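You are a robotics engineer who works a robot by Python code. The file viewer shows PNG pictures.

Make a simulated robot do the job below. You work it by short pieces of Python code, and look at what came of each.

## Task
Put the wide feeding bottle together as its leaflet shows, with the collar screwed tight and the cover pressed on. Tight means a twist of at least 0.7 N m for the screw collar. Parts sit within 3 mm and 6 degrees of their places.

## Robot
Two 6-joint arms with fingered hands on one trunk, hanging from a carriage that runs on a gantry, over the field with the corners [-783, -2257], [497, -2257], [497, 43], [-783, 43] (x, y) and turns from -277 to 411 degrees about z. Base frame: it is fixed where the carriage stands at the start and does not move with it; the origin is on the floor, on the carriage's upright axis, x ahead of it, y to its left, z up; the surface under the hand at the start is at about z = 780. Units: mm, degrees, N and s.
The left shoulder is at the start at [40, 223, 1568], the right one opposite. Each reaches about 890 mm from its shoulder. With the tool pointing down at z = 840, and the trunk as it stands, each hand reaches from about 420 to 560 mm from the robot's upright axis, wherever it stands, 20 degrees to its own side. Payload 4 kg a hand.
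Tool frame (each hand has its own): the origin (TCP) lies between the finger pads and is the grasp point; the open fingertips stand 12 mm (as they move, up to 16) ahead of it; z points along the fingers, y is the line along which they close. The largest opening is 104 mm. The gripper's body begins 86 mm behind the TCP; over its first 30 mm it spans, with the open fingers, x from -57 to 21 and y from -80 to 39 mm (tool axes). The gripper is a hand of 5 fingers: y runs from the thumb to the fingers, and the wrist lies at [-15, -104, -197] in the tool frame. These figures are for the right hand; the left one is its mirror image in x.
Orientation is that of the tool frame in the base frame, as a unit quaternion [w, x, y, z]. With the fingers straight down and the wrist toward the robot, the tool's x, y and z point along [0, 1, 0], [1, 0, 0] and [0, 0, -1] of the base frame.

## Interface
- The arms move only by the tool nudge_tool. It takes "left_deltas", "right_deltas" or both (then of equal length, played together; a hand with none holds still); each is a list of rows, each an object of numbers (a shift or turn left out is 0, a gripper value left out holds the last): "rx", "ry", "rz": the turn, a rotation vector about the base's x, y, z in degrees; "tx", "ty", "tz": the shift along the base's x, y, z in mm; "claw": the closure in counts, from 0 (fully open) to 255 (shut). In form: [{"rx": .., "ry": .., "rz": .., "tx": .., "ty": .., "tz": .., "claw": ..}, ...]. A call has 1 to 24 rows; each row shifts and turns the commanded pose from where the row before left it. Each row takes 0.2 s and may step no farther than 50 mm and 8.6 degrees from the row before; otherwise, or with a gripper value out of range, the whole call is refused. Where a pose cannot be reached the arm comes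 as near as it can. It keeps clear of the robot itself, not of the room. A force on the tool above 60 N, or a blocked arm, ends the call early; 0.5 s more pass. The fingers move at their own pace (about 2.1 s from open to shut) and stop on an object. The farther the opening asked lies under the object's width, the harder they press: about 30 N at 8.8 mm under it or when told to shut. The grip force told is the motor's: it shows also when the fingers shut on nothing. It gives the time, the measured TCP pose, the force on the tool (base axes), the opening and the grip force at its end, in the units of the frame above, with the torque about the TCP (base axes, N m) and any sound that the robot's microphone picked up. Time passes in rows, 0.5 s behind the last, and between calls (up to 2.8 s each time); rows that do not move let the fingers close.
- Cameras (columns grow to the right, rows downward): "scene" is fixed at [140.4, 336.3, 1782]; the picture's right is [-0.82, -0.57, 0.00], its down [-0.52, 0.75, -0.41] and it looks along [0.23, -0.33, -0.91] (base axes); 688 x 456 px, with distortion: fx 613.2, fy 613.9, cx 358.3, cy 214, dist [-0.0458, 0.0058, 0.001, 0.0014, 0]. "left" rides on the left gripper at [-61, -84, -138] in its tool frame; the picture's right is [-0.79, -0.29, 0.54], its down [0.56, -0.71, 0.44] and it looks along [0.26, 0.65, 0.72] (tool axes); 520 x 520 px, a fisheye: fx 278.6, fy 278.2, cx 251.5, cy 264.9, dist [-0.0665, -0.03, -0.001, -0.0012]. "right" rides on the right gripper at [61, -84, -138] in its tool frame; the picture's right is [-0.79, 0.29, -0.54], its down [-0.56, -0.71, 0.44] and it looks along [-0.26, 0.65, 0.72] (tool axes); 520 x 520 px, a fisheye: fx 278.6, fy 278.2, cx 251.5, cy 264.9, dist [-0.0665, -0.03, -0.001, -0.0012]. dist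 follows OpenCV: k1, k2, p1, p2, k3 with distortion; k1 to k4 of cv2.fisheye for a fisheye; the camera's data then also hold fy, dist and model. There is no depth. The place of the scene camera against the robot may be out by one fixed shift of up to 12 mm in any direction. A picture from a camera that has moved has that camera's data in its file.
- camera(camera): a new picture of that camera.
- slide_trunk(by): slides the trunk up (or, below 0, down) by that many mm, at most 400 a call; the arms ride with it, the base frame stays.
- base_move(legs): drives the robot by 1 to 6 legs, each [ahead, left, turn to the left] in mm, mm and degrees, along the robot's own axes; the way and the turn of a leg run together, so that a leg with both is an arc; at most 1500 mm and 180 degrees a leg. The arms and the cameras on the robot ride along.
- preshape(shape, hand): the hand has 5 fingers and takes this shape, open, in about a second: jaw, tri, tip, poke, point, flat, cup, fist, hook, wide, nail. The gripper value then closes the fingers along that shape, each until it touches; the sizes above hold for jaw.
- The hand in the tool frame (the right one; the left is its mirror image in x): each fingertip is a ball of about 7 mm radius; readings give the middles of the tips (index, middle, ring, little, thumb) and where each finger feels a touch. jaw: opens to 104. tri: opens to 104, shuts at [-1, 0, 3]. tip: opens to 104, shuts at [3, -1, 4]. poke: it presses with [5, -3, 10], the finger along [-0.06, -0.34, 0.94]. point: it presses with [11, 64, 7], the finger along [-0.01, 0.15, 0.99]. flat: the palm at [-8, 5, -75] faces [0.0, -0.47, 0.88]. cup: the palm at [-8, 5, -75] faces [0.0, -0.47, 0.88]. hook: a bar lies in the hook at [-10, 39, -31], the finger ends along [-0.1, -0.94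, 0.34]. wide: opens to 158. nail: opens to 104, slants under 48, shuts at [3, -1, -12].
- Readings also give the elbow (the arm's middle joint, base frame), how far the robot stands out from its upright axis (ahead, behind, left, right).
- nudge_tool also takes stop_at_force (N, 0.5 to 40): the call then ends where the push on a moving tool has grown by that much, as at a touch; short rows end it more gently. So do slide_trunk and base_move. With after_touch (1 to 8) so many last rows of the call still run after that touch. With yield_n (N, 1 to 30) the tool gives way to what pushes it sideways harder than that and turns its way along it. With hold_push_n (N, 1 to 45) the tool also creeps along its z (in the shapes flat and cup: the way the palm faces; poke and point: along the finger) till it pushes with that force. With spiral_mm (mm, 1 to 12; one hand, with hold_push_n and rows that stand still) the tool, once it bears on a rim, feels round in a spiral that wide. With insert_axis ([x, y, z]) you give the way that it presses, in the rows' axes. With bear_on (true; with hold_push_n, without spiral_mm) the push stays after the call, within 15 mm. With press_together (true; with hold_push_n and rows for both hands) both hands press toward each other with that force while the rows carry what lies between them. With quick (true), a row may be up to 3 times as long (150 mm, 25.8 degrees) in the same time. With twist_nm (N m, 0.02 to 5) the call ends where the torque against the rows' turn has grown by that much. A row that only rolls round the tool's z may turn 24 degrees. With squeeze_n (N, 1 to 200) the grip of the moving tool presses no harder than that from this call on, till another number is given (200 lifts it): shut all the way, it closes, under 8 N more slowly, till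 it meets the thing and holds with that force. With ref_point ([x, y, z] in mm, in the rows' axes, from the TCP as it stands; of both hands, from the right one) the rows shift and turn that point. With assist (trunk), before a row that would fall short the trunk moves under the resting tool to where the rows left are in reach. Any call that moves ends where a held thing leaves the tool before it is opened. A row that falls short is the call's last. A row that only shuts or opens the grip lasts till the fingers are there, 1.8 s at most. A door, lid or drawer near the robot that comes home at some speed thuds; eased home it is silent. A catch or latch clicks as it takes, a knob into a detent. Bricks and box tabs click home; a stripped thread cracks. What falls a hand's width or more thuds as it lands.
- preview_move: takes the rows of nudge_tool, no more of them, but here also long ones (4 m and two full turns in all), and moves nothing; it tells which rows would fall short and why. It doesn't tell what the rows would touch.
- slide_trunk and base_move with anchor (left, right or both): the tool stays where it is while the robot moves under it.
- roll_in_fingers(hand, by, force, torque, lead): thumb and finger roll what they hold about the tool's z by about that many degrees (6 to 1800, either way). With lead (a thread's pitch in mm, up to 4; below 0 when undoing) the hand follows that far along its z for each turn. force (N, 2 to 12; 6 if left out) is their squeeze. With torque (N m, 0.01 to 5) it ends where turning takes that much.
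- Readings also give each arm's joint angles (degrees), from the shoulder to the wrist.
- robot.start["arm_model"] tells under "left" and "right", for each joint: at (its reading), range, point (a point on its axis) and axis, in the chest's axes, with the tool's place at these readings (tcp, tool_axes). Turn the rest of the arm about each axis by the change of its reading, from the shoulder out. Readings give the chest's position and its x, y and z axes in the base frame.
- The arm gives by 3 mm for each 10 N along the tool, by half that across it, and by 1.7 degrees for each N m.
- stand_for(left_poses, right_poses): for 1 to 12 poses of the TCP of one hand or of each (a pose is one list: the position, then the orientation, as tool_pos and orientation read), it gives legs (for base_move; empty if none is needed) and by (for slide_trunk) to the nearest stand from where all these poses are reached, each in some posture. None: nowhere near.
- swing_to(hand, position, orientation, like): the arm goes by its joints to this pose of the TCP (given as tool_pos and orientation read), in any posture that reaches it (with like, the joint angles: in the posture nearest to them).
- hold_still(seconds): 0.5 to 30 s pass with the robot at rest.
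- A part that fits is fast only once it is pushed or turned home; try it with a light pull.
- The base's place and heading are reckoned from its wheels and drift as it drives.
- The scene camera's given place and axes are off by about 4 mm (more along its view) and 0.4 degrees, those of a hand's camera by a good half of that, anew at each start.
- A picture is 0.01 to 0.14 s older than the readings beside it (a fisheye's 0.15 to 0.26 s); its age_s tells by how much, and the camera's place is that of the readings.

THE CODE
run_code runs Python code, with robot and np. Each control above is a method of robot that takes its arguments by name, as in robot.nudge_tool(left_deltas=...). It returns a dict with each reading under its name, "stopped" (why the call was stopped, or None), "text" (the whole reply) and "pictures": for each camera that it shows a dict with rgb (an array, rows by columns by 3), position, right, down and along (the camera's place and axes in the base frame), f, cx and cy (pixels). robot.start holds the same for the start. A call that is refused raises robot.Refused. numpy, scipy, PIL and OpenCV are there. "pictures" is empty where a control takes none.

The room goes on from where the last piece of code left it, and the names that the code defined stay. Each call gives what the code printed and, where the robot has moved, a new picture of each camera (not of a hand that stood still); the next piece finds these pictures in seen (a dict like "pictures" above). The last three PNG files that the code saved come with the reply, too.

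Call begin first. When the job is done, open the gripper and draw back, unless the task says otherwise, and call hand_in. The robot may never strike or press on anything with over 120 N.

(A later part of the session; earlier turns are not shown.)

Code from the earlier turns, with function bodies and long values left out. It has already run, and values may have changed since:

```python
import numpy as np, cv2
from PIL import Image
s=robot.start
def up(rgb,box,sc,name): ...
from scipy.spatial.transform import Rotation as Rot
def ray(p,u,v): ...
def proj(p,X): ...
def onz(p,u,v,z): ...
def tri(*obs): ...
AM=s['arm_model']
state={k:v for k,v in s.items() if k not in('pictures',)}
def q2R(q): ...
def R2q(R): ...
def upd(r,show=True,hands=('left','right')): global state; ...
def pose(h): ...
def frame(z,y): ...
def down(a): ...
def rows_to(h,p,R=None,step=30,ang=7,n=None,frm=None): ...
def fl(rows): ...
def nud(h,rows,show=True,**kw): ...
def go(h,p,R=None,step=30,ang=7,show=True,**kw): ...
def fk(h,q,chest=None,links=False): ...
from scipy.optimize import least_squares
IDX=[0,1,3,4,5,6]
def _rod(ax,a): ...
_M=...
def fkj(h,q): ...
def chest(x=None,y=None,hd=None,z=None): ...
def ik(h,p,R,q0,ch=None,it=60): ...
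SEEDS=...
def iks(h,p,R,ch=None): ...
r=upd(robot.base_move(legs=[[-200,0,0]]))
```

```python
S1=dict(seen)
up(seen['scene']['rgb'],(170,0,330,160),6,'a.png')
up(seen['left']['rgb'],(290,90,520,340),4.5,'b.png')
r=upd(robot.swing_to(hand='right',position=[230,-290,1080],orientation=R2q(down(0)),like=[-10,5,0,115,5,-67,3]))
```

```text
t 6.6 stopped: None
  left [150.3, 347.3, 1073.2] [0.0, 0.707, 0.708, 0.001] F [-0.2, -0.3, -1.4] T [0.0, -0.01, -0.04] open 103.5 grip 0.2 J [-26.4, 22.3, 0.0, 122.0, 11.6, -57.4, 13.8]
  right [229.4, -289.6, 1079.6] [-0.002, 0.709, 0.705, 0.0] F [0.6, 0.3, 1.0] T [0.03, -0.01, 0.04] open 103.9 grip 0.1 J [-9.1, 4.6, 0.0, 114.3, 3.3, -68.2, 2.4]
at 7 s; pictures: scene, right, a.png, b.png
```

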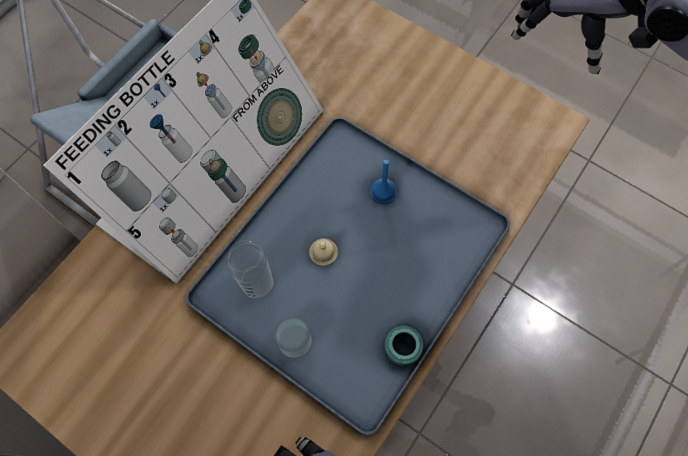

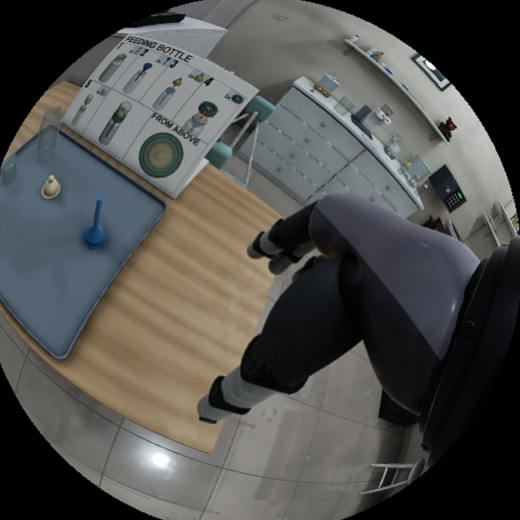

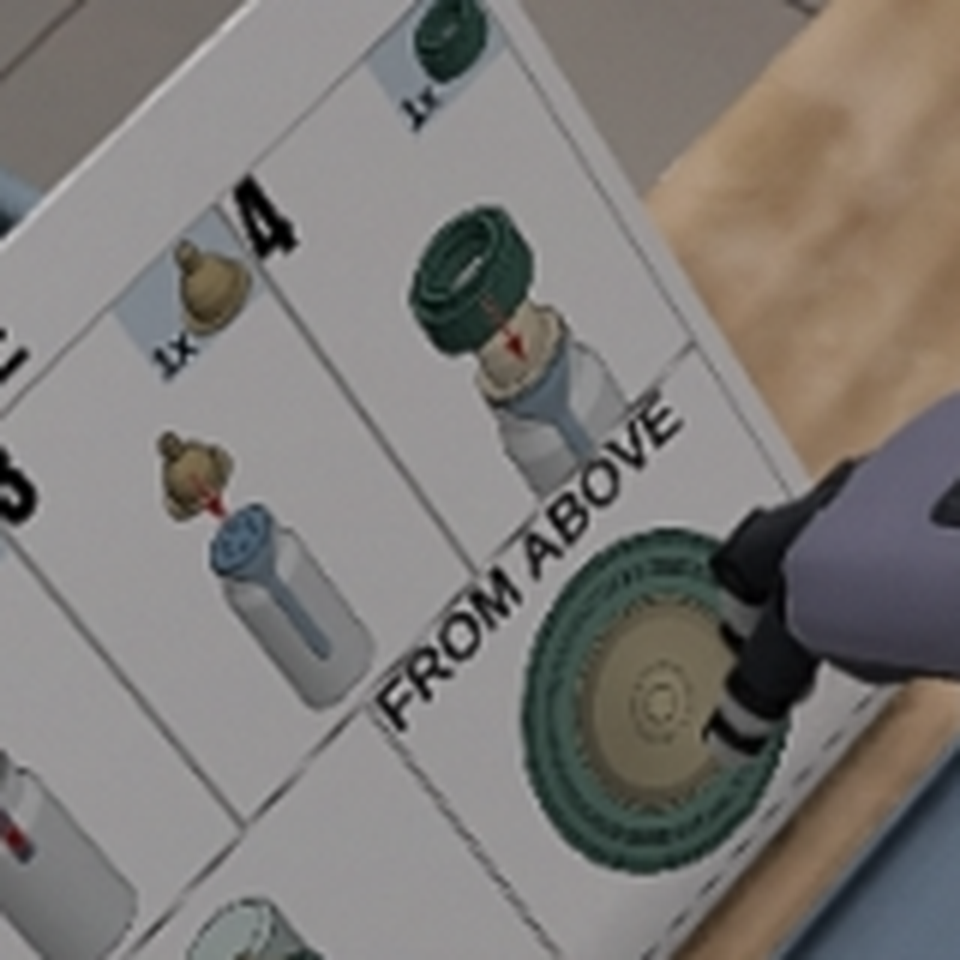

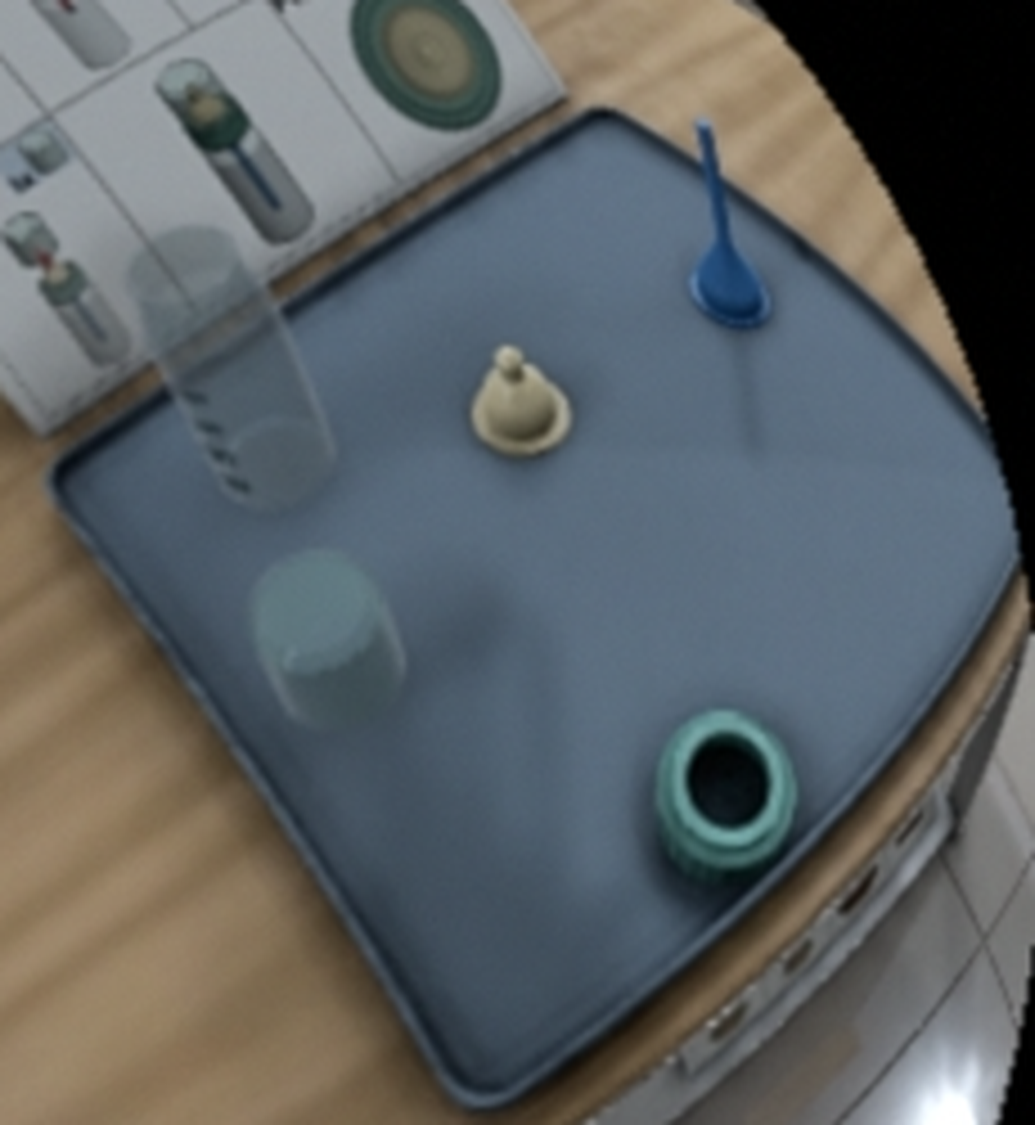

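```python
S2=dict(seen)
print('vent tip',tri((S2['scene'],386,161),(S2['right'],100,199),(S1['left'],446,117)))
print('vent base',tri((S2['scene'],383.5,191),(S2['right'],94,237),(S1['left'],452.5,155.5)))
def side(az,tilt,h='right'):
    # fingers point to azimuth az, tilted down by tilt; thumb-side up
    a=np.radians(az); t=np.radians(tilt); z=[np.cos(a)*np.cos(t),np.sin(a)*np.cos(t),-np.sin(t)]
    y=[np.sin(a),-np.cos(a),0] if h=='right' else [-np.sin(a),np.cos(a),0]
    return frame(z,y)
import time
t0=time.time()
B=np.array([465,170,0.])
for bx,by,hd,cz in [(0,40,0,1568),(0,40,10,1568),(0,40,10,1450),(0,40,20,1450),(-50,40,10,1450),(-50,40,10,1400),(50,40,10,1450),(0,0,10,1450),(0,0,10,1380)]:
    ch=chest(bx,by,hd,cz); print((bx,by,hd,cz))
    for az in (60,80,100):
        q,e=ik('right',B+[0,0,840],side(az,20),[10,10,0,70,0,0,-60],ch); print('   R',az,q,round(e))
    o=[]
    for a in range(-150,91,30):
        q,e=ik('left',B+[0,0,895],down(a),[10,10,0,70,0,-40,a],ch); o.append((a,round(q[1]),round(q[5])) if e<1 else (a,None))
    print('   L',o)
print(time.time()-t0)
```

```text
vent tip (array([377.8, -91.3, 892.2]), [4.2, 2.7, 1.9])
vent base (array([378.1, -91.3, 781.3]), [3.5, 1.7, 3.0])
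(0, 40, 0, 1568)
   R 60 [  19.7  -11.8    0.     2.   164.   -45.8 -123. ] 98
   R 80 [  23.3   -8.     0.     6.4  153.6  -38.2 -106.7] 124
   R 100 [ 26.8  -6.3   0.   14.9 121.1 -37.2 -78.4] 150
   L [(-150, None), (-120, None), (-90, -4, -71), (-60, -5, -58), (-30, -10, -42), (0, -16, -29), (30, -18, -37), (60, -20, -56), (90, None)]
(0, 40, 10, 1568)
   R 60 [  9.1 -18.5   0.   22.    2.   40.1  51.7] 90
   R 80 [ 15.1  -5.    0.   22.  149.4 -35.1 -94.9] 88
   R 100 [ 21.5  -4.2   0.   23.2 111.8 -36.2 -65.8] 89
   L [(-150, None), (-120, None), (-90, None), (-60, -12, -56), (-30, -17, -41), (0, -21, -26), (30, -22, -33), (60, None), (90, None)]
(0, 40, 10, 1450)
   R 60 [   1.9  -12.9    0.    45.9  164.   -24.9 -103.4] 1
   R 80 [  3.5 -11.4   0.   57.8 100.2 -25.6 -44.8] 0
   R 100 [ 15.1  -7.2   0.   44.3  90.7 -43.8 -39.8] 0
   L [(-150, None), (-120, -16, -100), (-90, -15, -93), (-60, -17, -80), (-30, -23, -64), (0, None), (30, None), (60, None), (90, None)]
(0, 40, 20, 1450)
   R 60 [ -2.7 -21.1   0.   53.3   8.7  24.2  48.8] 0
   R 80 [ -2.1  -5.3   0.   65.9 110.6 -20.3 -45.8] 0
   R 100 [  6.3  -1.    0.   57.8  95.5 -39.1 -34.1] 0
   L [(-150, None), (-120, None), (-90, -22, -88), (-60, None), (-30, None), (0, None), (30, None), (60, None), (90, None)]
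(-50, 40, 10, 1450)
   R 60 [  13.6  -11.1    0.    30.   164.   -29.4 -105.8] 23
   R 80 [ 15.1  -8.6   0.   41.8 112.5 -27.2 -54.6] 0
   R 100 [ 22.   -5.8   0.   37.9  93.  -41.6 -40.2] 15
   L [(-150, None), (-120, None), (-90, -13, -85), (-60, -16, -75), (-30, -21, -60), (0, None), (30, None), (60, None), (90, None)]
(-50, 40, 10, 1400)
   R 60 [  2.4 -23.    0.   53.7  -7.1  15.1  56.9] 34
   R 80 [  5.  -14.4   0.   67.5  73.6 -24.5 -18.2] 0
   R 100 [ 16.2  -8.    0.   54.5  78.4 -44.2 -23.5] 0
   L [(-150, None), (-120, -15, -98), (-90, -15, -95), (-60, -17, -83), (-30, None), (0, None), (30, None), (60, None), (90, None)]
(50, 40, 10, 1450)
   R 60 [  -6.8  -14.7    0.    54.9  160.2  -24.6 -102. ] 0
   R 80 [ -5.3 -13.6   0.   66.9  96.2 -26.2 -43.4] 0
   R 100 [  3.8  -9.4   0.   59.3  83.9 -43.9 -34.2] 0
   L [(-150, -21, -112), (-120, -17, -108), (-90, -16, -98), (-60, -18, -83), (-30, None), (0, None), (30, None), (60, None), (90, None)]
(0, 0, 10, 1450)
   R 60 [  8.1 -23.    0.   31.4   1.9  32.1  48.3] 56
   R 80 [  7.6 -13.9   0.   49.8 108.3 -24.5 -55.4] 0
   R 100 [ 20.9 -10.    0.   33.1  95.7 -41.4 -48. ] 0
   L [(-150, None), (-120, -12, -102), (-90, -10, -94), (-60, -12, -81), (-30, -17, -66), (0, None), (30, None), (60, None), (90, None)]
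(0, 0, 10, 1380)
   R 60 [ -8.1 -23.    0.   77.2  97.   -6.2 -48.8] 36
   R 80 [ -3.3 -22.9   0.   76.9  61.5 -25.  -14.8] 0
   R 100 [  6.1 -15.7   0.   69.7  64.9 -44.2 -15.6] 0
   L [(-150, None), (-120, None), (-90, -12, -106), (-60, -14, -93), (-30, -21, -78), (0, None), (30, None), (60, None), (90, None)]
1.3742191791534424
at 7 s; pictures: none, as the robot has not moved
```

```python
def okq(q,e,j2=-9): return e<1 and q[1]>j2 and q[3]>12 and abs(q[5])>12 and abs(q[5])<110 and abs(q[4])<160 and abs(q[6])<168
t0=time.time()
for cz in (1400,1470,1540):
  for X in (350,420,490):
    for Y in (40,90,140,190):
        ch=chest(0,0,0,cz); B=np.array([X,Y,0.])
        rr=[]
        for az in (70,90,110,130):
            best=None
            for sd in ([10,0,0,60,90,-40,-40],[10,0,0,60,-90,40,140]):
                q,e=ik('right',B+[0,0,840],side(az,20),sd,ch,30)
                if e<1 and (best is None or q[1]>best): best=q[1]
            rr.append(None if best is None else round(best))
        l1=[];l2=[]
        for a in range(-165,91,15):
            q,e=ik('left',B+[0,0,895],down(a),[10,10,0,70,0,-40,a],ch,25)
            if okq(q,e): l1.append(a)
            q,e=ik('left',B+[0,0,895],down(a),[10,10,0,70,-140 if a<0 else 140,60,(a+180 if a<0 else a-180)],ch,25)
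            if okq(q,e) and q[5]>0: l2.append(a)
        print(cz,X,Y,'R j2',rr,'L',(l1[0],l1[-1],len(l1)) if l1 else None,(l2[0],l2[-1],len(l2)) if l2 else None)
print(time.time()-t0)
```

```text
1400 350 40 R j2 [-19, -10, -5, -3] L None (-105, -60, 4)
1400 350 90 R j2 [None, -16, -10, -8] L None (-105, -45, 5)
1400 350 140 R j2 [None, -21, -15, -12] L (-90, -75, 2) (-105, -30, 6)
1400 350 190 R j2 [None, None, -20, -17] L (-90, -30, 5) (-105, 30, 7)
1400 420 40 R j2 [-18, -9, -4, -6] L None (-120, -60, 5)
1400 420 90 R j2 [None, -14, -9, -10] L None (-120, -45, 6)
1400 420 140 R j2 [None, -19, -14, None] L (-90, -60, 3) (-120, -30, 7)
1400 420 190 R j2 [None, None, -18, None] L (-90, -30, 5) (-120, 30, 8)
1400 490 40 R j2 [-16, -8, -6, None] L None (-135, -45, 7)
1400 490 90 R j2 [-21, -13, -10, None] L None (-135, -45, 7)
1400 490 140 R j2 [None, -18, None, None] L (-105, -60, 4) (-135, -30, 8)
1400 490 190 R j2 [None, -22, None, None] L (-105, -30, 6) (-120, 45, 10)
1470 350 40 R j2 [-11, -8, -5, None] L None (-120, -45, 6)
1470 350 90 R j2 [-16, -13, -10, None] L None (-135, -30, 8)
1470 350 140 R j2 [-19, -18, -15, None] L (-105, -60, 4) (-135, -30, 8)
1470 350 190 R j2 [-21, -21, None, None] L (-105, -30, 6) (-135, 30, 10)
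1470 420 40 R j2 [-10, -7, None, None] L None (-135, -45, 7)
1470 420 90 R j2 [-14, -11, None, None] L None (-135, -30, 8)
1470 420 140 R j2 [-17, -15, None, None] L (-120, -60, 5) (-135, -30, 8)
1470 420 190 R j2 [None, None, None, None] L (-120, -30, 7) (-135, 45, 11)
1470 490 40 R j2 [-8, None, None, None] L None (-120, -45, 6)
1470 490 90 R j2 [None, None, None, None] L None (-120, -30, 7)
1470 490 140 R j2 [None, None, None, None] L (-135, -45, 7) (-135, -30, 8)
1470 490 190 R j2 [None, None, None, None] L (-135, -15, 9) (-135, 45, 11)
1540 350 40 R j2 [None, None, None, None] L None (-135, -45, 7)
1540 350 90 R j2 [None, None, None, None] L None (-135, -30, 8)
1540 350 140 R j2 [None, None, None, None] L (-135, -45, 7) (-135, -30, 8)
1540 350 190 R j2 [None, None, None, None] L (-165, -15, 11) (-150, 45, 12)
1540 420 40 R j2 [None, None, None, None] L None (-120, -45, 6)
1540 420 90 R j2 [None, None, None, None] L None (-135, -30, 8)
1540 420 140 R j2 [None, None, None, None] L (-135, -45, 7) (-135, -30, 8)
1540 420 190 R j2 [None, None, None, None] L (-150, -15, 10) (-135, 45, 11)
1540 490 40 R j2 [None, None, None, None] L None (-90, -45, 4)
1540 490 90 R j2 [None, None, None, None] L (-90, -75, 2) (-90, -30, 5)
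1540 490 140 R j2 [None, None, None, None] L (-90, -45, 4) (-90, 30, 6)
1540 490 190 R j2 [None, None, None, None] L (-90, -15, 6) (-90, 60, 9)
8.722695350646973
at 7 s; pictures: none, as the robot has not moved
```

```python
r=upd(robot.base_move(legs=[[160,40,0]]),False); print(state['chest position'],state['robot x, y, heading'])
def shot(c):
    r=robot.camera(camera=c); return r['pictures'][c]
V=[]
r=go('right',[350,-220,960],down(15)); V.append(shot('right'))
def crop(p,X,half=60,sc=6,name=None,marks=None):
    u,v=proj(p,X)[0]; x0=int(u-half); y0=int(v-half)
    im=Image.fromarray(np.asarray(p['rgb'])).crop((x0,y0,x0+2*half,y0+2*half)).resize((2*half*sc,2*half*sc),Image.BICUBIC)
    a=np.array(im)
    if marks is not None:
        for m in proj(p,marks): cv2.circle(a,(int(round((m[0]-x0+.5)*sc-.5)),int(round((m[1]-y0+.5)*sc-.5))),1,(255,0,0),-1)
    for g in range((x0//10+1)*10,x0+2*half,10):
        xx=int((g-x0+.5)*sc); cv2.line(a,(xx,0),(xx,8),(255,255,0),1)
        if g%20==0: cv2.putText(a,str(g),(xx-14,22),0,.45,(255,255,0),1)
    for g in range((y0//10+1)*10,y0+2*half,10):
        yy=int((g-y0+.5)*sc); cv2.line(a,(0,yy),(8,yy),(255,255,0),1)
        if g%20==0: cv2.putText(a,str(g),(10,yy+4),0,.45,(255,255,0),1)
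    if name: Image.fromarray(a).save(name); print(name,'origin',x0,y0,'scale',sc)
    return a
crop(V[0],[378,-91,835],70,7,'a.png');
```

```text
[-37.5, 39.8, 1567.1] [-40.9, 37.8, 0.0]
t 9.7 stopped: None
  right [349.5, -219.0, 960.1] [0.001, 0.611, 0.792, 0.002] F [-0.9, 0.5, 0.8] T [-0.01, -0.02, 0.02] open 103.9 grip 0.1 J [-14.0, 2.9, 0.0, 98.8, 14.2, -49.1, -18.8]
   right joints allow a turn about the tool's z of : [50.0, -160.0]
a.png origin 43 179 scale 7
at 10 s; pictures: scene, right, left, a.png
```

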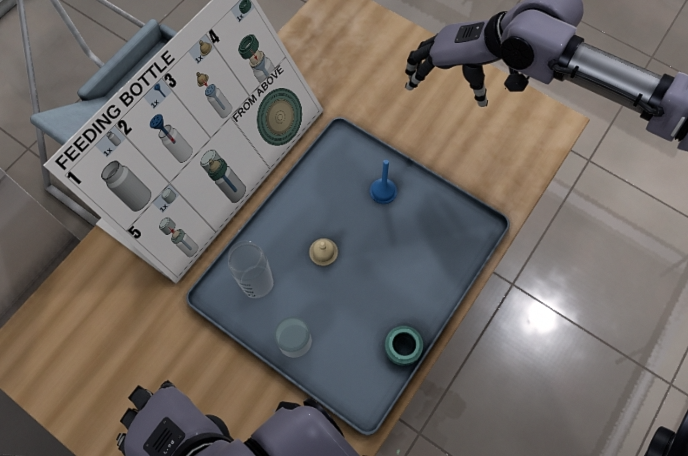

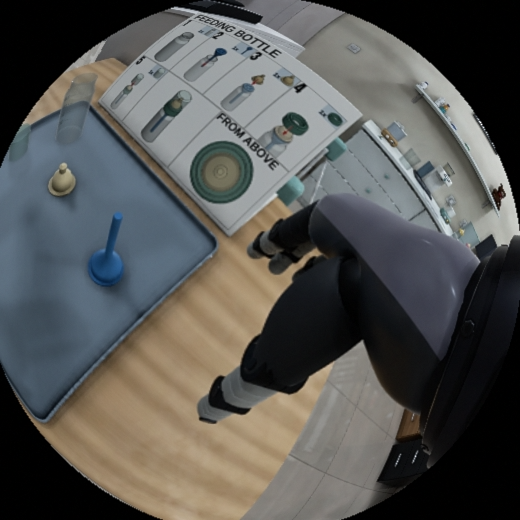

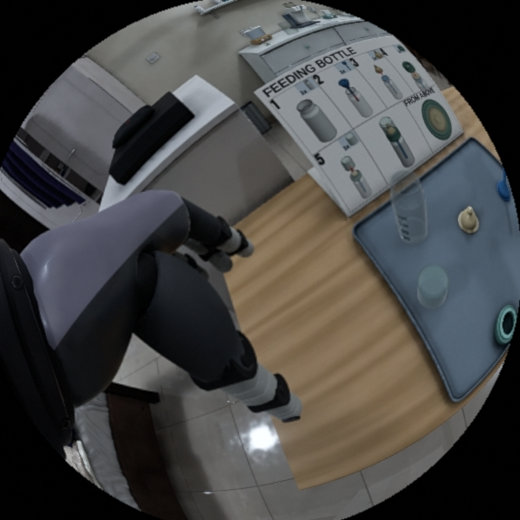

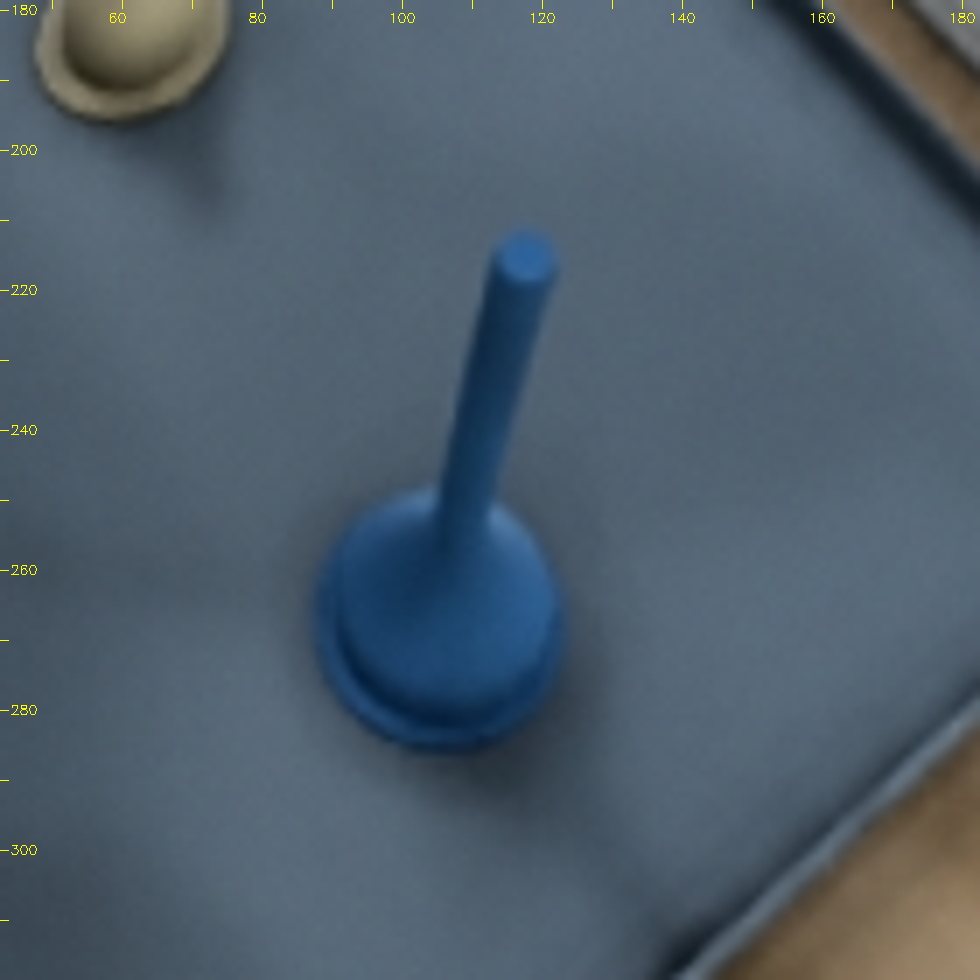

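```python
r=go('right',[440,-170,930],down(55)); V.append(shot('right'))
crop(V[1],[378,-91,835],70,7,'a.png');
r=go('right',[340,-200,850],down(25)); V.append(shot('right'))
crop(V[2],[378,-91,835],80,6,'b.png');
```

```text
t 11.4 stopped: None
  right [442.0, -169.6, 930.6] [0.001, 0.297, 0.955, -0.003] F [0.1, -0.5, -0.2] T [0.02, -0.02, 0.0] open 103.9 grip 0.0 J [11.3, 3.5, 0.0, 70.3, 37.2, -63.6, -67.2]
   right joints allow a turn about the tool's z of : [80.0, -50.0]
a.png origin 47 195 scale 7
t 13.0 stopped: None
  right [339.0, -200.9, 850.4] [0.0, 0.54, 0.841, 0.0] F [-0.4, 0.1, 0.1] T [0.01, 0.01, 0.0] open 103.9 grip 0.1 J [-7.1, 2.4, 0.0, 73.7, 29.1, -35.2, -42.8]
   right joints allow a turn about the tool's z of : [20.0, -90.0]
b.png origin 104 106 scale 6
at 13 s; pictures: scene, right, a.png, b.png
```

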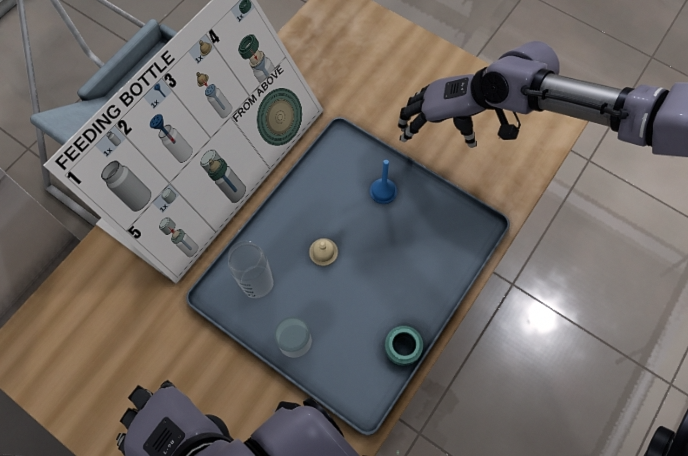

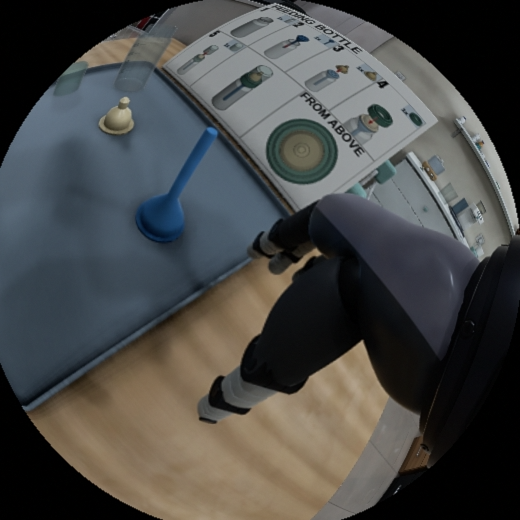

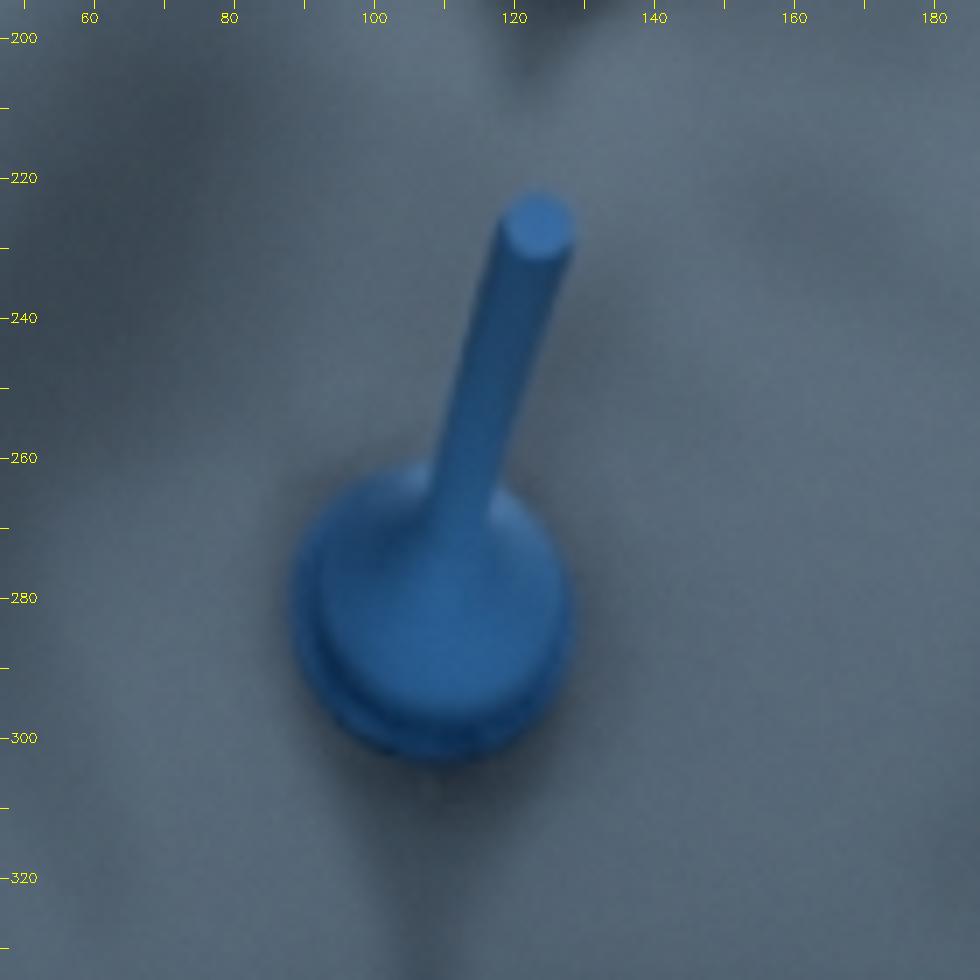

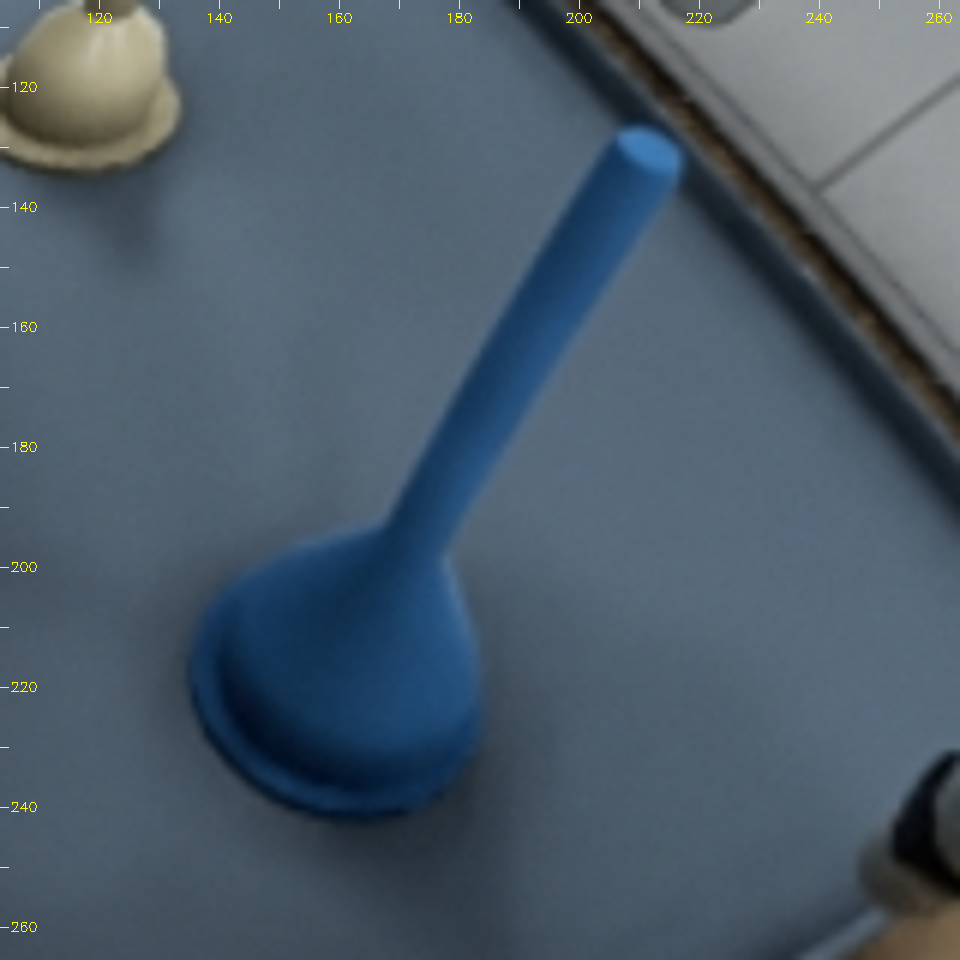

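```python
def uv(pts,x0,y0,sc): return [(x0+(a+.5)/sc-.5,y0+(b+.5)/sc-.5) for a,b in pts]
print(tri((V[0],117.7,215.3),(V[1],123.6,226.9),(V[2],211.6,131.1)))
def fitc(obs,x0,fix=None):
    # obs: list of (pic, [(u,v)..]) on one level circle; x=(cx,cy,z,r)
    R=[ray(p,u,v) for p,l in obs for u,v in l]
    fix=fix or {}
    def full(x):
        x=np.array(x,float)
        for k,v in fix.items(): x[k]=v
        return x
    def f(x):
        x=full(x); return [np.hypot(*((o+d*(x[2]-o[2])/d[2])[:2]-x[:2]))-x[3] for o,d in R]
    r=least_squares(f,x0); return full(r.x).round(1),round(float(np.std(r.fun)),2)
ob=[(V[0],uv([(316,620),(345,705),(440,750),(520,723),(564,630),(335,550)],43,179,7)),
(V[1],uv([(289,605),(320,705),(435,763),(540,715),(577,615),(320,520)],47,195,7)),
(V[2],uv([(190,665),(215,735),(280,790),(360,815),(440,790),(480,720),(215,605)],104,106,6))]
print(fitc(ob,[378,-91,785,22]))
for o in ob: print(fitc([o],[378,-91,785,22],{2:786}))
print(fitc([(V[1],uv([(503,226),(575,226),(539,193),(539,259)],47,195,7))],[378,-91,880,4],{2:882}))
def circ(c,r,z=None,n=36):
    a=np.linspace(0,2*np.pi,n,endpoint=False); return np.stack([c[0]+r*np.cos(a),c[1]+r*np.sin(a),np.full(n,c[2] if z is None else z)],1)
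print('teat tip',tri((V[0],63,166),(V[2],125.5,100.5)))
up(V[2]['rgb'],(40,10,220,150),6,'a.png')
```

```text
(array([374.6, -86.5, 893.1]), [1.3, 0.8, 0.8])
(array([373.7, -87.9, 787.6,  24.1]), 0.69)
(array([375.3, -86.3, 786. ,  24.1]), 0.19)
(array([373.4, -87.6, 786. ,  24.4]), 0.32)
(array([374.4, -87.8, 786. ,  24. ]), 0.32)
(array([375.6, -79. , 882. ,   4.5]), 0.01)
teat tip (array([399.3,  73.4, 815.6]), [0.8, 0.8])
at 13 s; pictures: a.png
```

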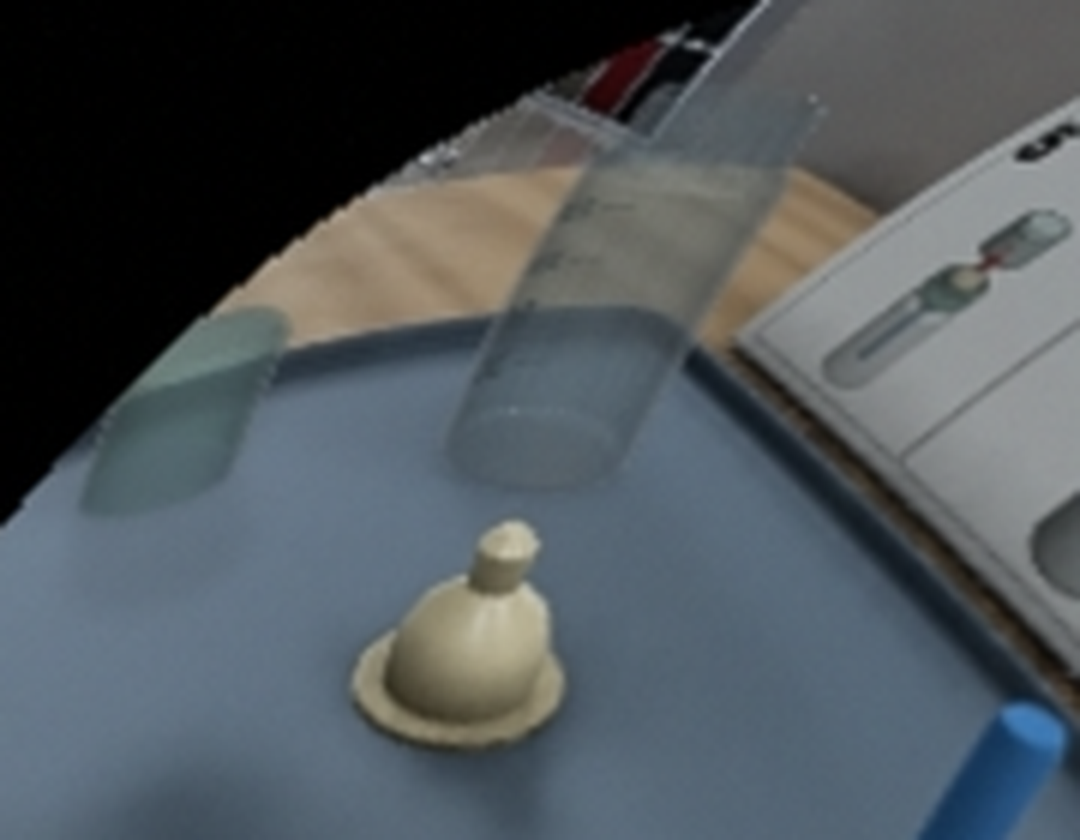

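```python
VENT=np.array([374.4,-87,0])
r=go('right',[345,-190,935],down(45),show=False)
r=upd(robot.preshape(shape='tri',hand='right'),hands=('right',)); print(state['right_fingertips'])
r=nud('right',[dict(claw=160)]); print(state['right_fingertips'])
r=go('right',VENT+[0,0,925],down(45))
def tips(h):
    p,R=pose(h); return R.apply(np.array(state[h+'_fingertips']))+p
p=shot('right'); V.append(p)
crop(p,VENT+[0,0,890],110,4,'a.png',np.vstack([tips('right'),circ(VENT+[0,0,893],4.3,n=8),circ(VENT+[0,0,787],24)]));
```

```text
t 15.0 stopped: None
  right [344.1, -188.9, 934.8] [0.002, 0.383, 0.924, 0.0] F [0.2, 0.7, 0.5] T [0.0, 0.0, -0.03] open 103.8 grip 0.1 J [-8.9, 5.9, 0.0, 92.9, 35.3, -59.2, -54.4]
[[11.3, 58.0, 2.9], [-9.2, 58.5, 3.9], [-26.3, -7.3, -52.4], [-42.1, -10.8, -56.3], [0.7, -59.2, 1.7]]
t 16.9 stopped: None
  right [344.0, -188.8, 934.7] [0.002, 0.383, 0.924, 0.0] F [-0.6, -0.4, 0.4] T [-0.01, -0.01, 0.03] open 37.4 grip 0.0 J [-8.9, 5.9, 0.0, 92.9, 35.3, -59.2, -54.4]
   left_mean force : [-0.16, 0.11, 0.03]
   right_mean force : [0.23, -0.02, -0.02]
   right joints allow a turn about the tool's z of : [60.0, -130.0]
[[7.8, 26.2, 4.5], [-10.3, 25.8, 4.5], [-25.9, -6.9, -55.5], [-42.1, -10.0, -61.7], [-0.2, -26.3, 2.4]]
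t 18.2 stopped: None
  right [373.2, -88.1, 923.8] [-0.003, 0.384, 0.923, 0.002] F [-0.1, -0.8, 1.3] T [0.0, -0.02, 0.02] open 37.4 grip 0.1 J [-3.1, -9.1, 0.0, 84.5, 21.0, -57.2, -55.0]
   right joints allow a turn about the tool's z of : [10.0, -120.0]
a.png origin 110 221 scale 4
at 18 s; pictures: scene, right, a.png
```

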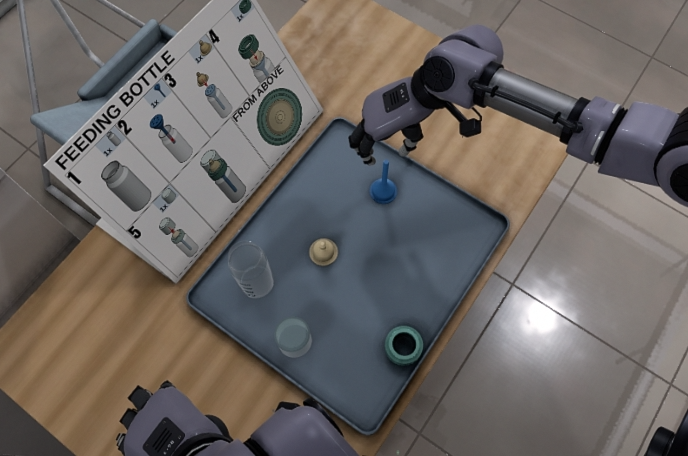

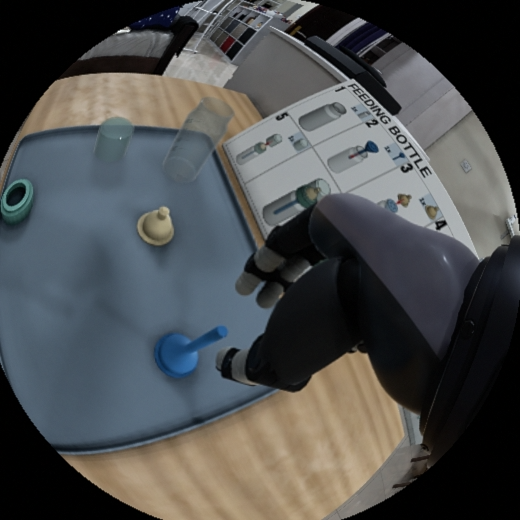

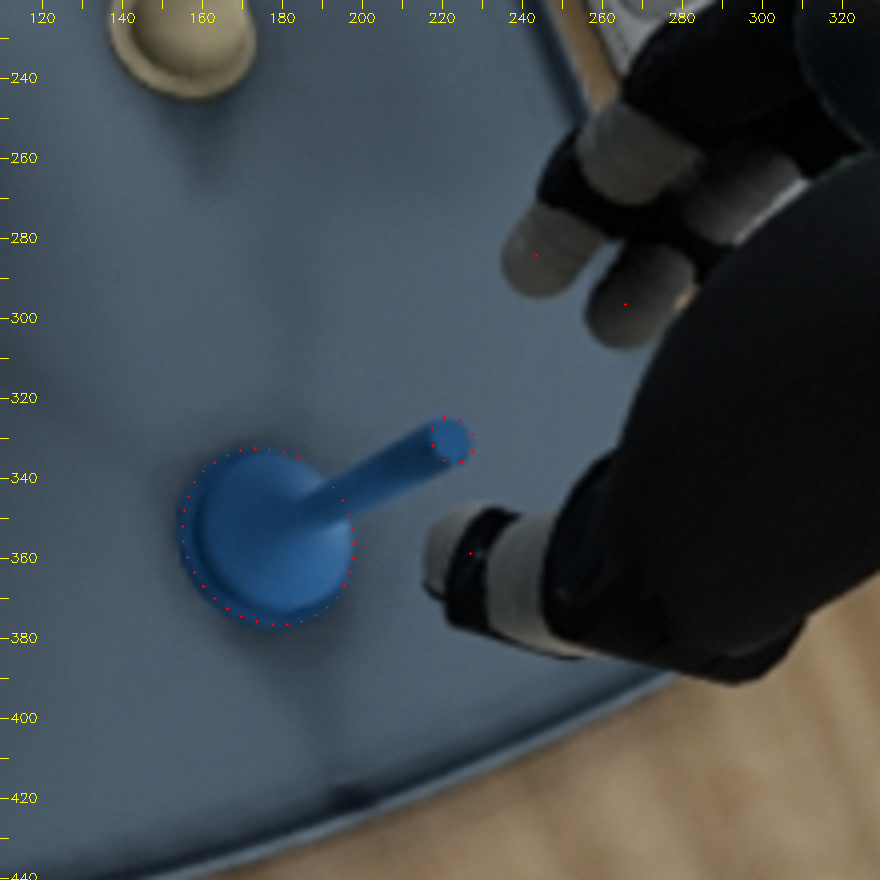

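```python
r=go('right',[373.7,-86.3,868],down(45),step=15)
r=nud('right',[dict(claw=205)],show=False)
p=shot('right')
a=crop(p,VENT+[0,0,850],70,6,'a.png',np.vstack([tips('right'),circ(VENT+[0,0,893],4.3,n=8),circ(VENT+[0,0,787],24)]));
pp,RR=pose('right'); print(RR.inv().apply(VENT+[0,0,866]-pp),state['right_fingertips'],state['right_opening'])
```

```text
t 19.4 stopped: None
  right [375.1, -86.5, 869.4] [-0.001, 0.379, 0.925, 0.001] F [-0.2, 0.5, 0.3] T [0.0, 0.02, 0.04] open 37.4 grip 0.1 J [1.2, -7.6, 0.0, 69.6, 25.6, -47.2, -60.7]
   right joints allow a turn about the tool's z of : [10.0, -70.0]
a.png origin 160 259 scale 6
[ 0.06836124 -0.92260335  3.5991846 ] [[7.3, 14.8, 3.9], [-9.6, 15.4, 3.0], [-26.3, -7.8, -56.7], [-42.3, -10.3, -63.4], [0.5, -14.0, 1.5]] 21.2
at 21 s; pictures: scene, right, a.png
```

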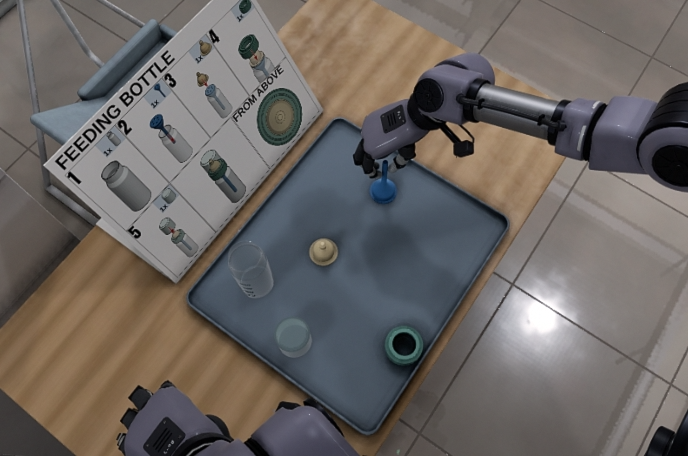

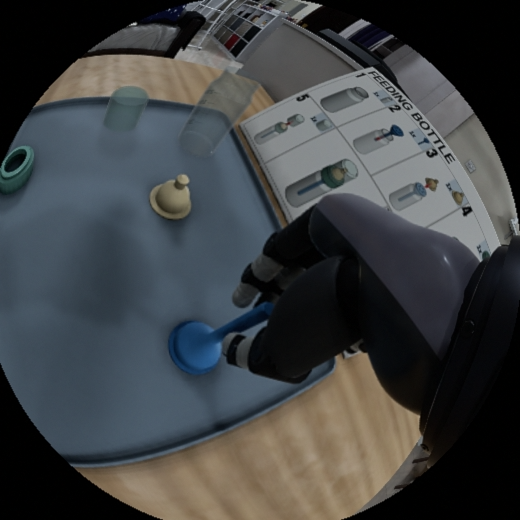

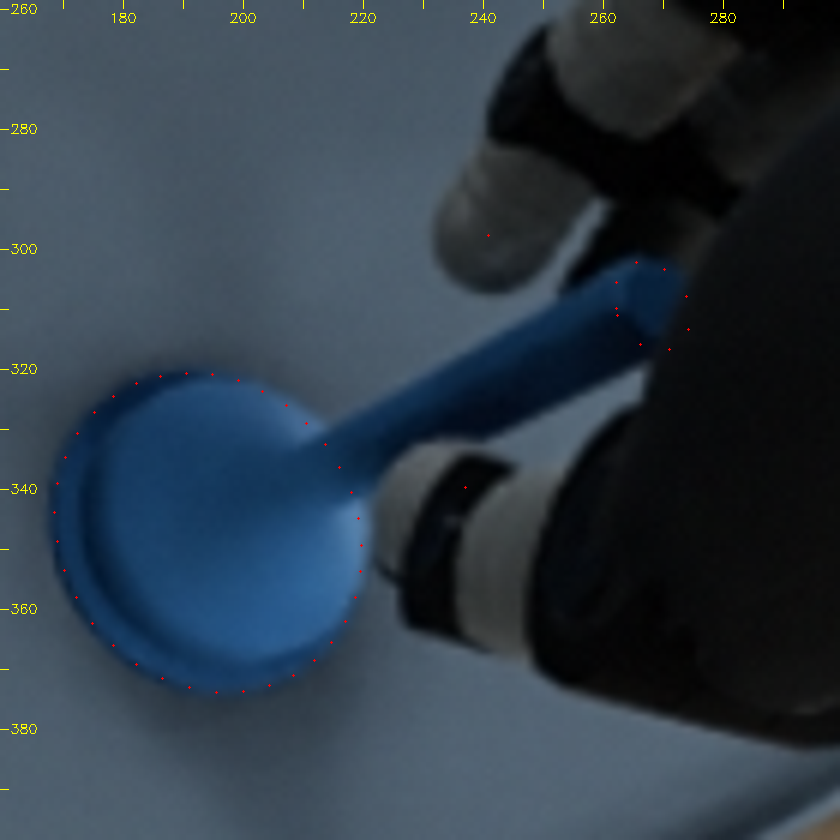

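```python
r=nud('right',[dict(tx=-2.0,ty=-0.6)],show=False)
r=nud('right',[dict(claw=255),{},{},{}],squeeze_n=15); print(state['right_fingertips'])
r=nud('right',[dict(tz=8)]*4)
p=shot('right')
a=crop(p,VENT+[0,0,880],70,6,'a.png',np.vstack([tips('right'),circ(VENT+[0,0,893+32],4.3,n=8),circ(VENT+[0,0,787+32],24)]));
```

```text
t 23.3 stopped: None
  right [372.8, -87.8, 869.6] [-0.001, 0.379, 0.925, 0.001] F [0.6, 0.7, 0.9] T [0.0, -0.02, -0.01] open 0.1 grip 12.1 J [0.8, -7.5, 0.0, 70.1, 25.7, -47.3, -60.7]
   left_mean force : [0.15, 0.05, -0.13]
   right_mean force : [-0.09, -0.15, 0.24]
   right_touch : [[2.3, 6.2, 4.7], [-4.2, 4.3, 2.9], None, None, [0.0, -0.9, 2.4]]
   right joints allow a turn about the tool's z of : [10.0, -70.0]
[[5.9, 9.2, 4.8], [-10.5, 6.2, 3.1], [-26.0, -7.2, -60.7], [-42.5, -10.6, -66.1], [-0.8, -6.7, 2.9]]
t 24.6 stopped: None
  right [374.8, -86.9, 901.1] [-0.001, 0.379, 0.925, 0.001] F [-0.3, 0.2, -0.2] T [0.01, -0.03, 0.0] open 0.1 grip 15.1 J [-1.7, -8.5, 0.0, 78.8, 22.6, -53.0, -57.4]
   right_touch : [[2.2, 6.3, 3.9], [-5.4, 4.1, 3.5], None, None, [-0.4, -1.9, 3.2]]
   right joints allow a turn about the tool's z of : [10.0, -90.0]
a.png origin 160 260 scale 6
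at 25 s; pictures: scene, right, a.png
```

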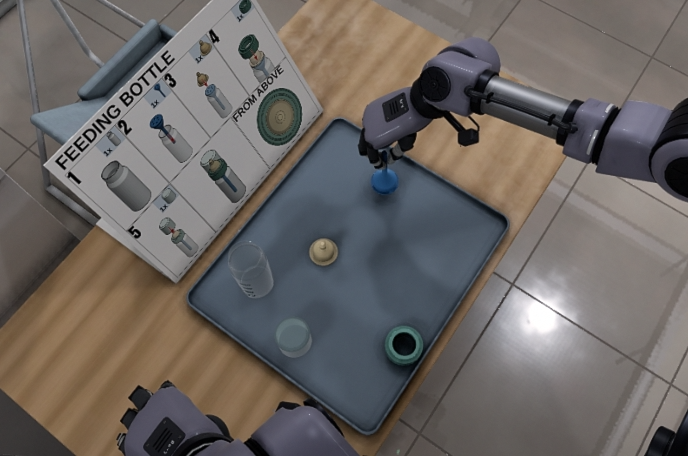

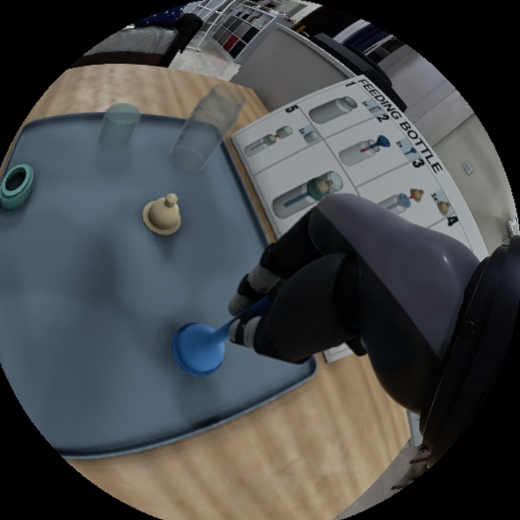

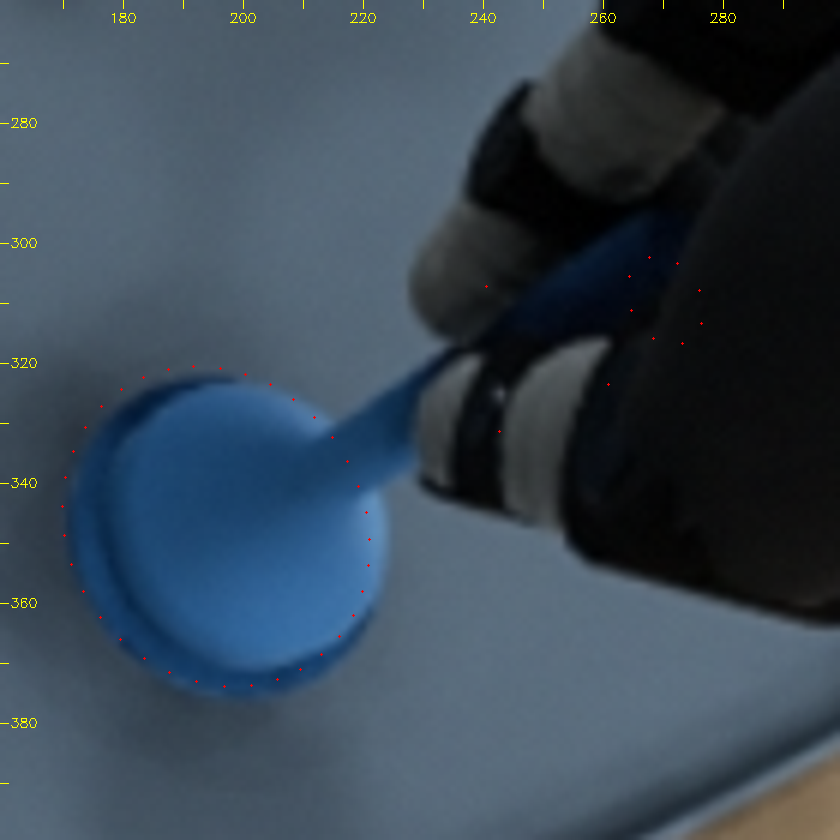

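```python
def trace(h,wps,n=8,q0=None,ch=None,frm=None):
    q=np.array(q0 if q0 is not None else state[h+'_joint angles']); p0,R0=frm or pose(h)
    for p1,R1 in wps:
        rv=(R1*R0.inv()).as_rotvec()
        for i in range(1,n+1):
            q,e=ik(h,p0+(np.array(p1)-p0)*i/n,Rot.from_rotvec(rv*i/n)*R0,q,ch)
            if i%2==0 or e>1: print('   ',h,i,q[IDX],round(e))
        p0,R0=np.array(p1,float),R1
def prev(h,wps):
    rows=[]; frm=pose(h)
    for p,R in wps:
        rows+=rows_to(h,p,R,n=1,frm=frm); frm=(np.array(p,float),R)
    r=robot.preview_move(**{h+'_deltas':fl(rows)}); print(r['text'])
wr=[([375,-100,1000],down(45)),([380,-15,1020],side(90,0))]
trace('right',wr); prev('right',wr)
wl=[([380,200,1020],side(-90,0,'left')),([380,70,1020],side(-90,0,'left'))]
trace('left',wl); prev('left',wl)
```

```text
right 2 [ -3.3  -8.8  85.3  21.2 -57.7 -55.3] 0
    right 4 [ -4.4  -9.2  91.   19.9 -62.  -53.5] 0
    right 6 [ -5.1  -9.5  96.3  18.8 -66.2 -51.9] 0
    right 8 [ -5.6  -9.8 101.2  17.9 -70.5 -50.4] 0
    right 2 [ -3.8  -1.1  97.4  41.8 -69.4 -35.4] 0
    right 4 [ -2.8   4.7  89.4  65.8 -63.6 -27.8] 0
    right 6 [ -1.4   6.7  77.5  89.9 -59.3 -27.7] 0
    right 8 [  1.2   5.5  61.7 113.3 -60.  -31.6] 0
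every row is in reach
right fingertips at the last pose, as now bent (base frame): [[388.0, -11.0, 1026.0], [385.0, -13.0, 1010.0], [375.0, -82.0, 993.0], [372.0, -87.0, 977.0], [373.0, -13.0, 1019.0]]
    left 2 [-24.2  27.3 117.   37.8 -49.4  14.9] 0
    left 4 [-18.9  27.8 106.1  69.6 -44.5   2.9] 0
    left 6 [-10.   23.7  86.5 101.6 -50.4 -16.6] 0
    left 8 [  4.6  16.2  53.  122.7 -68.2 -33.5] 0
    left 2 [  3.   13.1  56.9 120.  -65.1 -32.5] 0
    left 4 [  2.    9.7  59.6 116.9 -62.6 -31.8] 0
    left 6 [  1.3   6.2  61.4 113.8 -60.5 -31.5] 0
    left 8 [  1.    2.6  62.3 110.7 -58.7 -31.6] 0
every row is in reach
left fingertips at the last pose, as now bent (base frame): [[438.0, 68.0, 1032.0], [439.0, 67.0, 1011.0], [439.0, 71.0, 990.0], [435.0, 89.0, 966.0], [321.0, 69.0, 1021.0]]
at 25 s; pictures: scene
```

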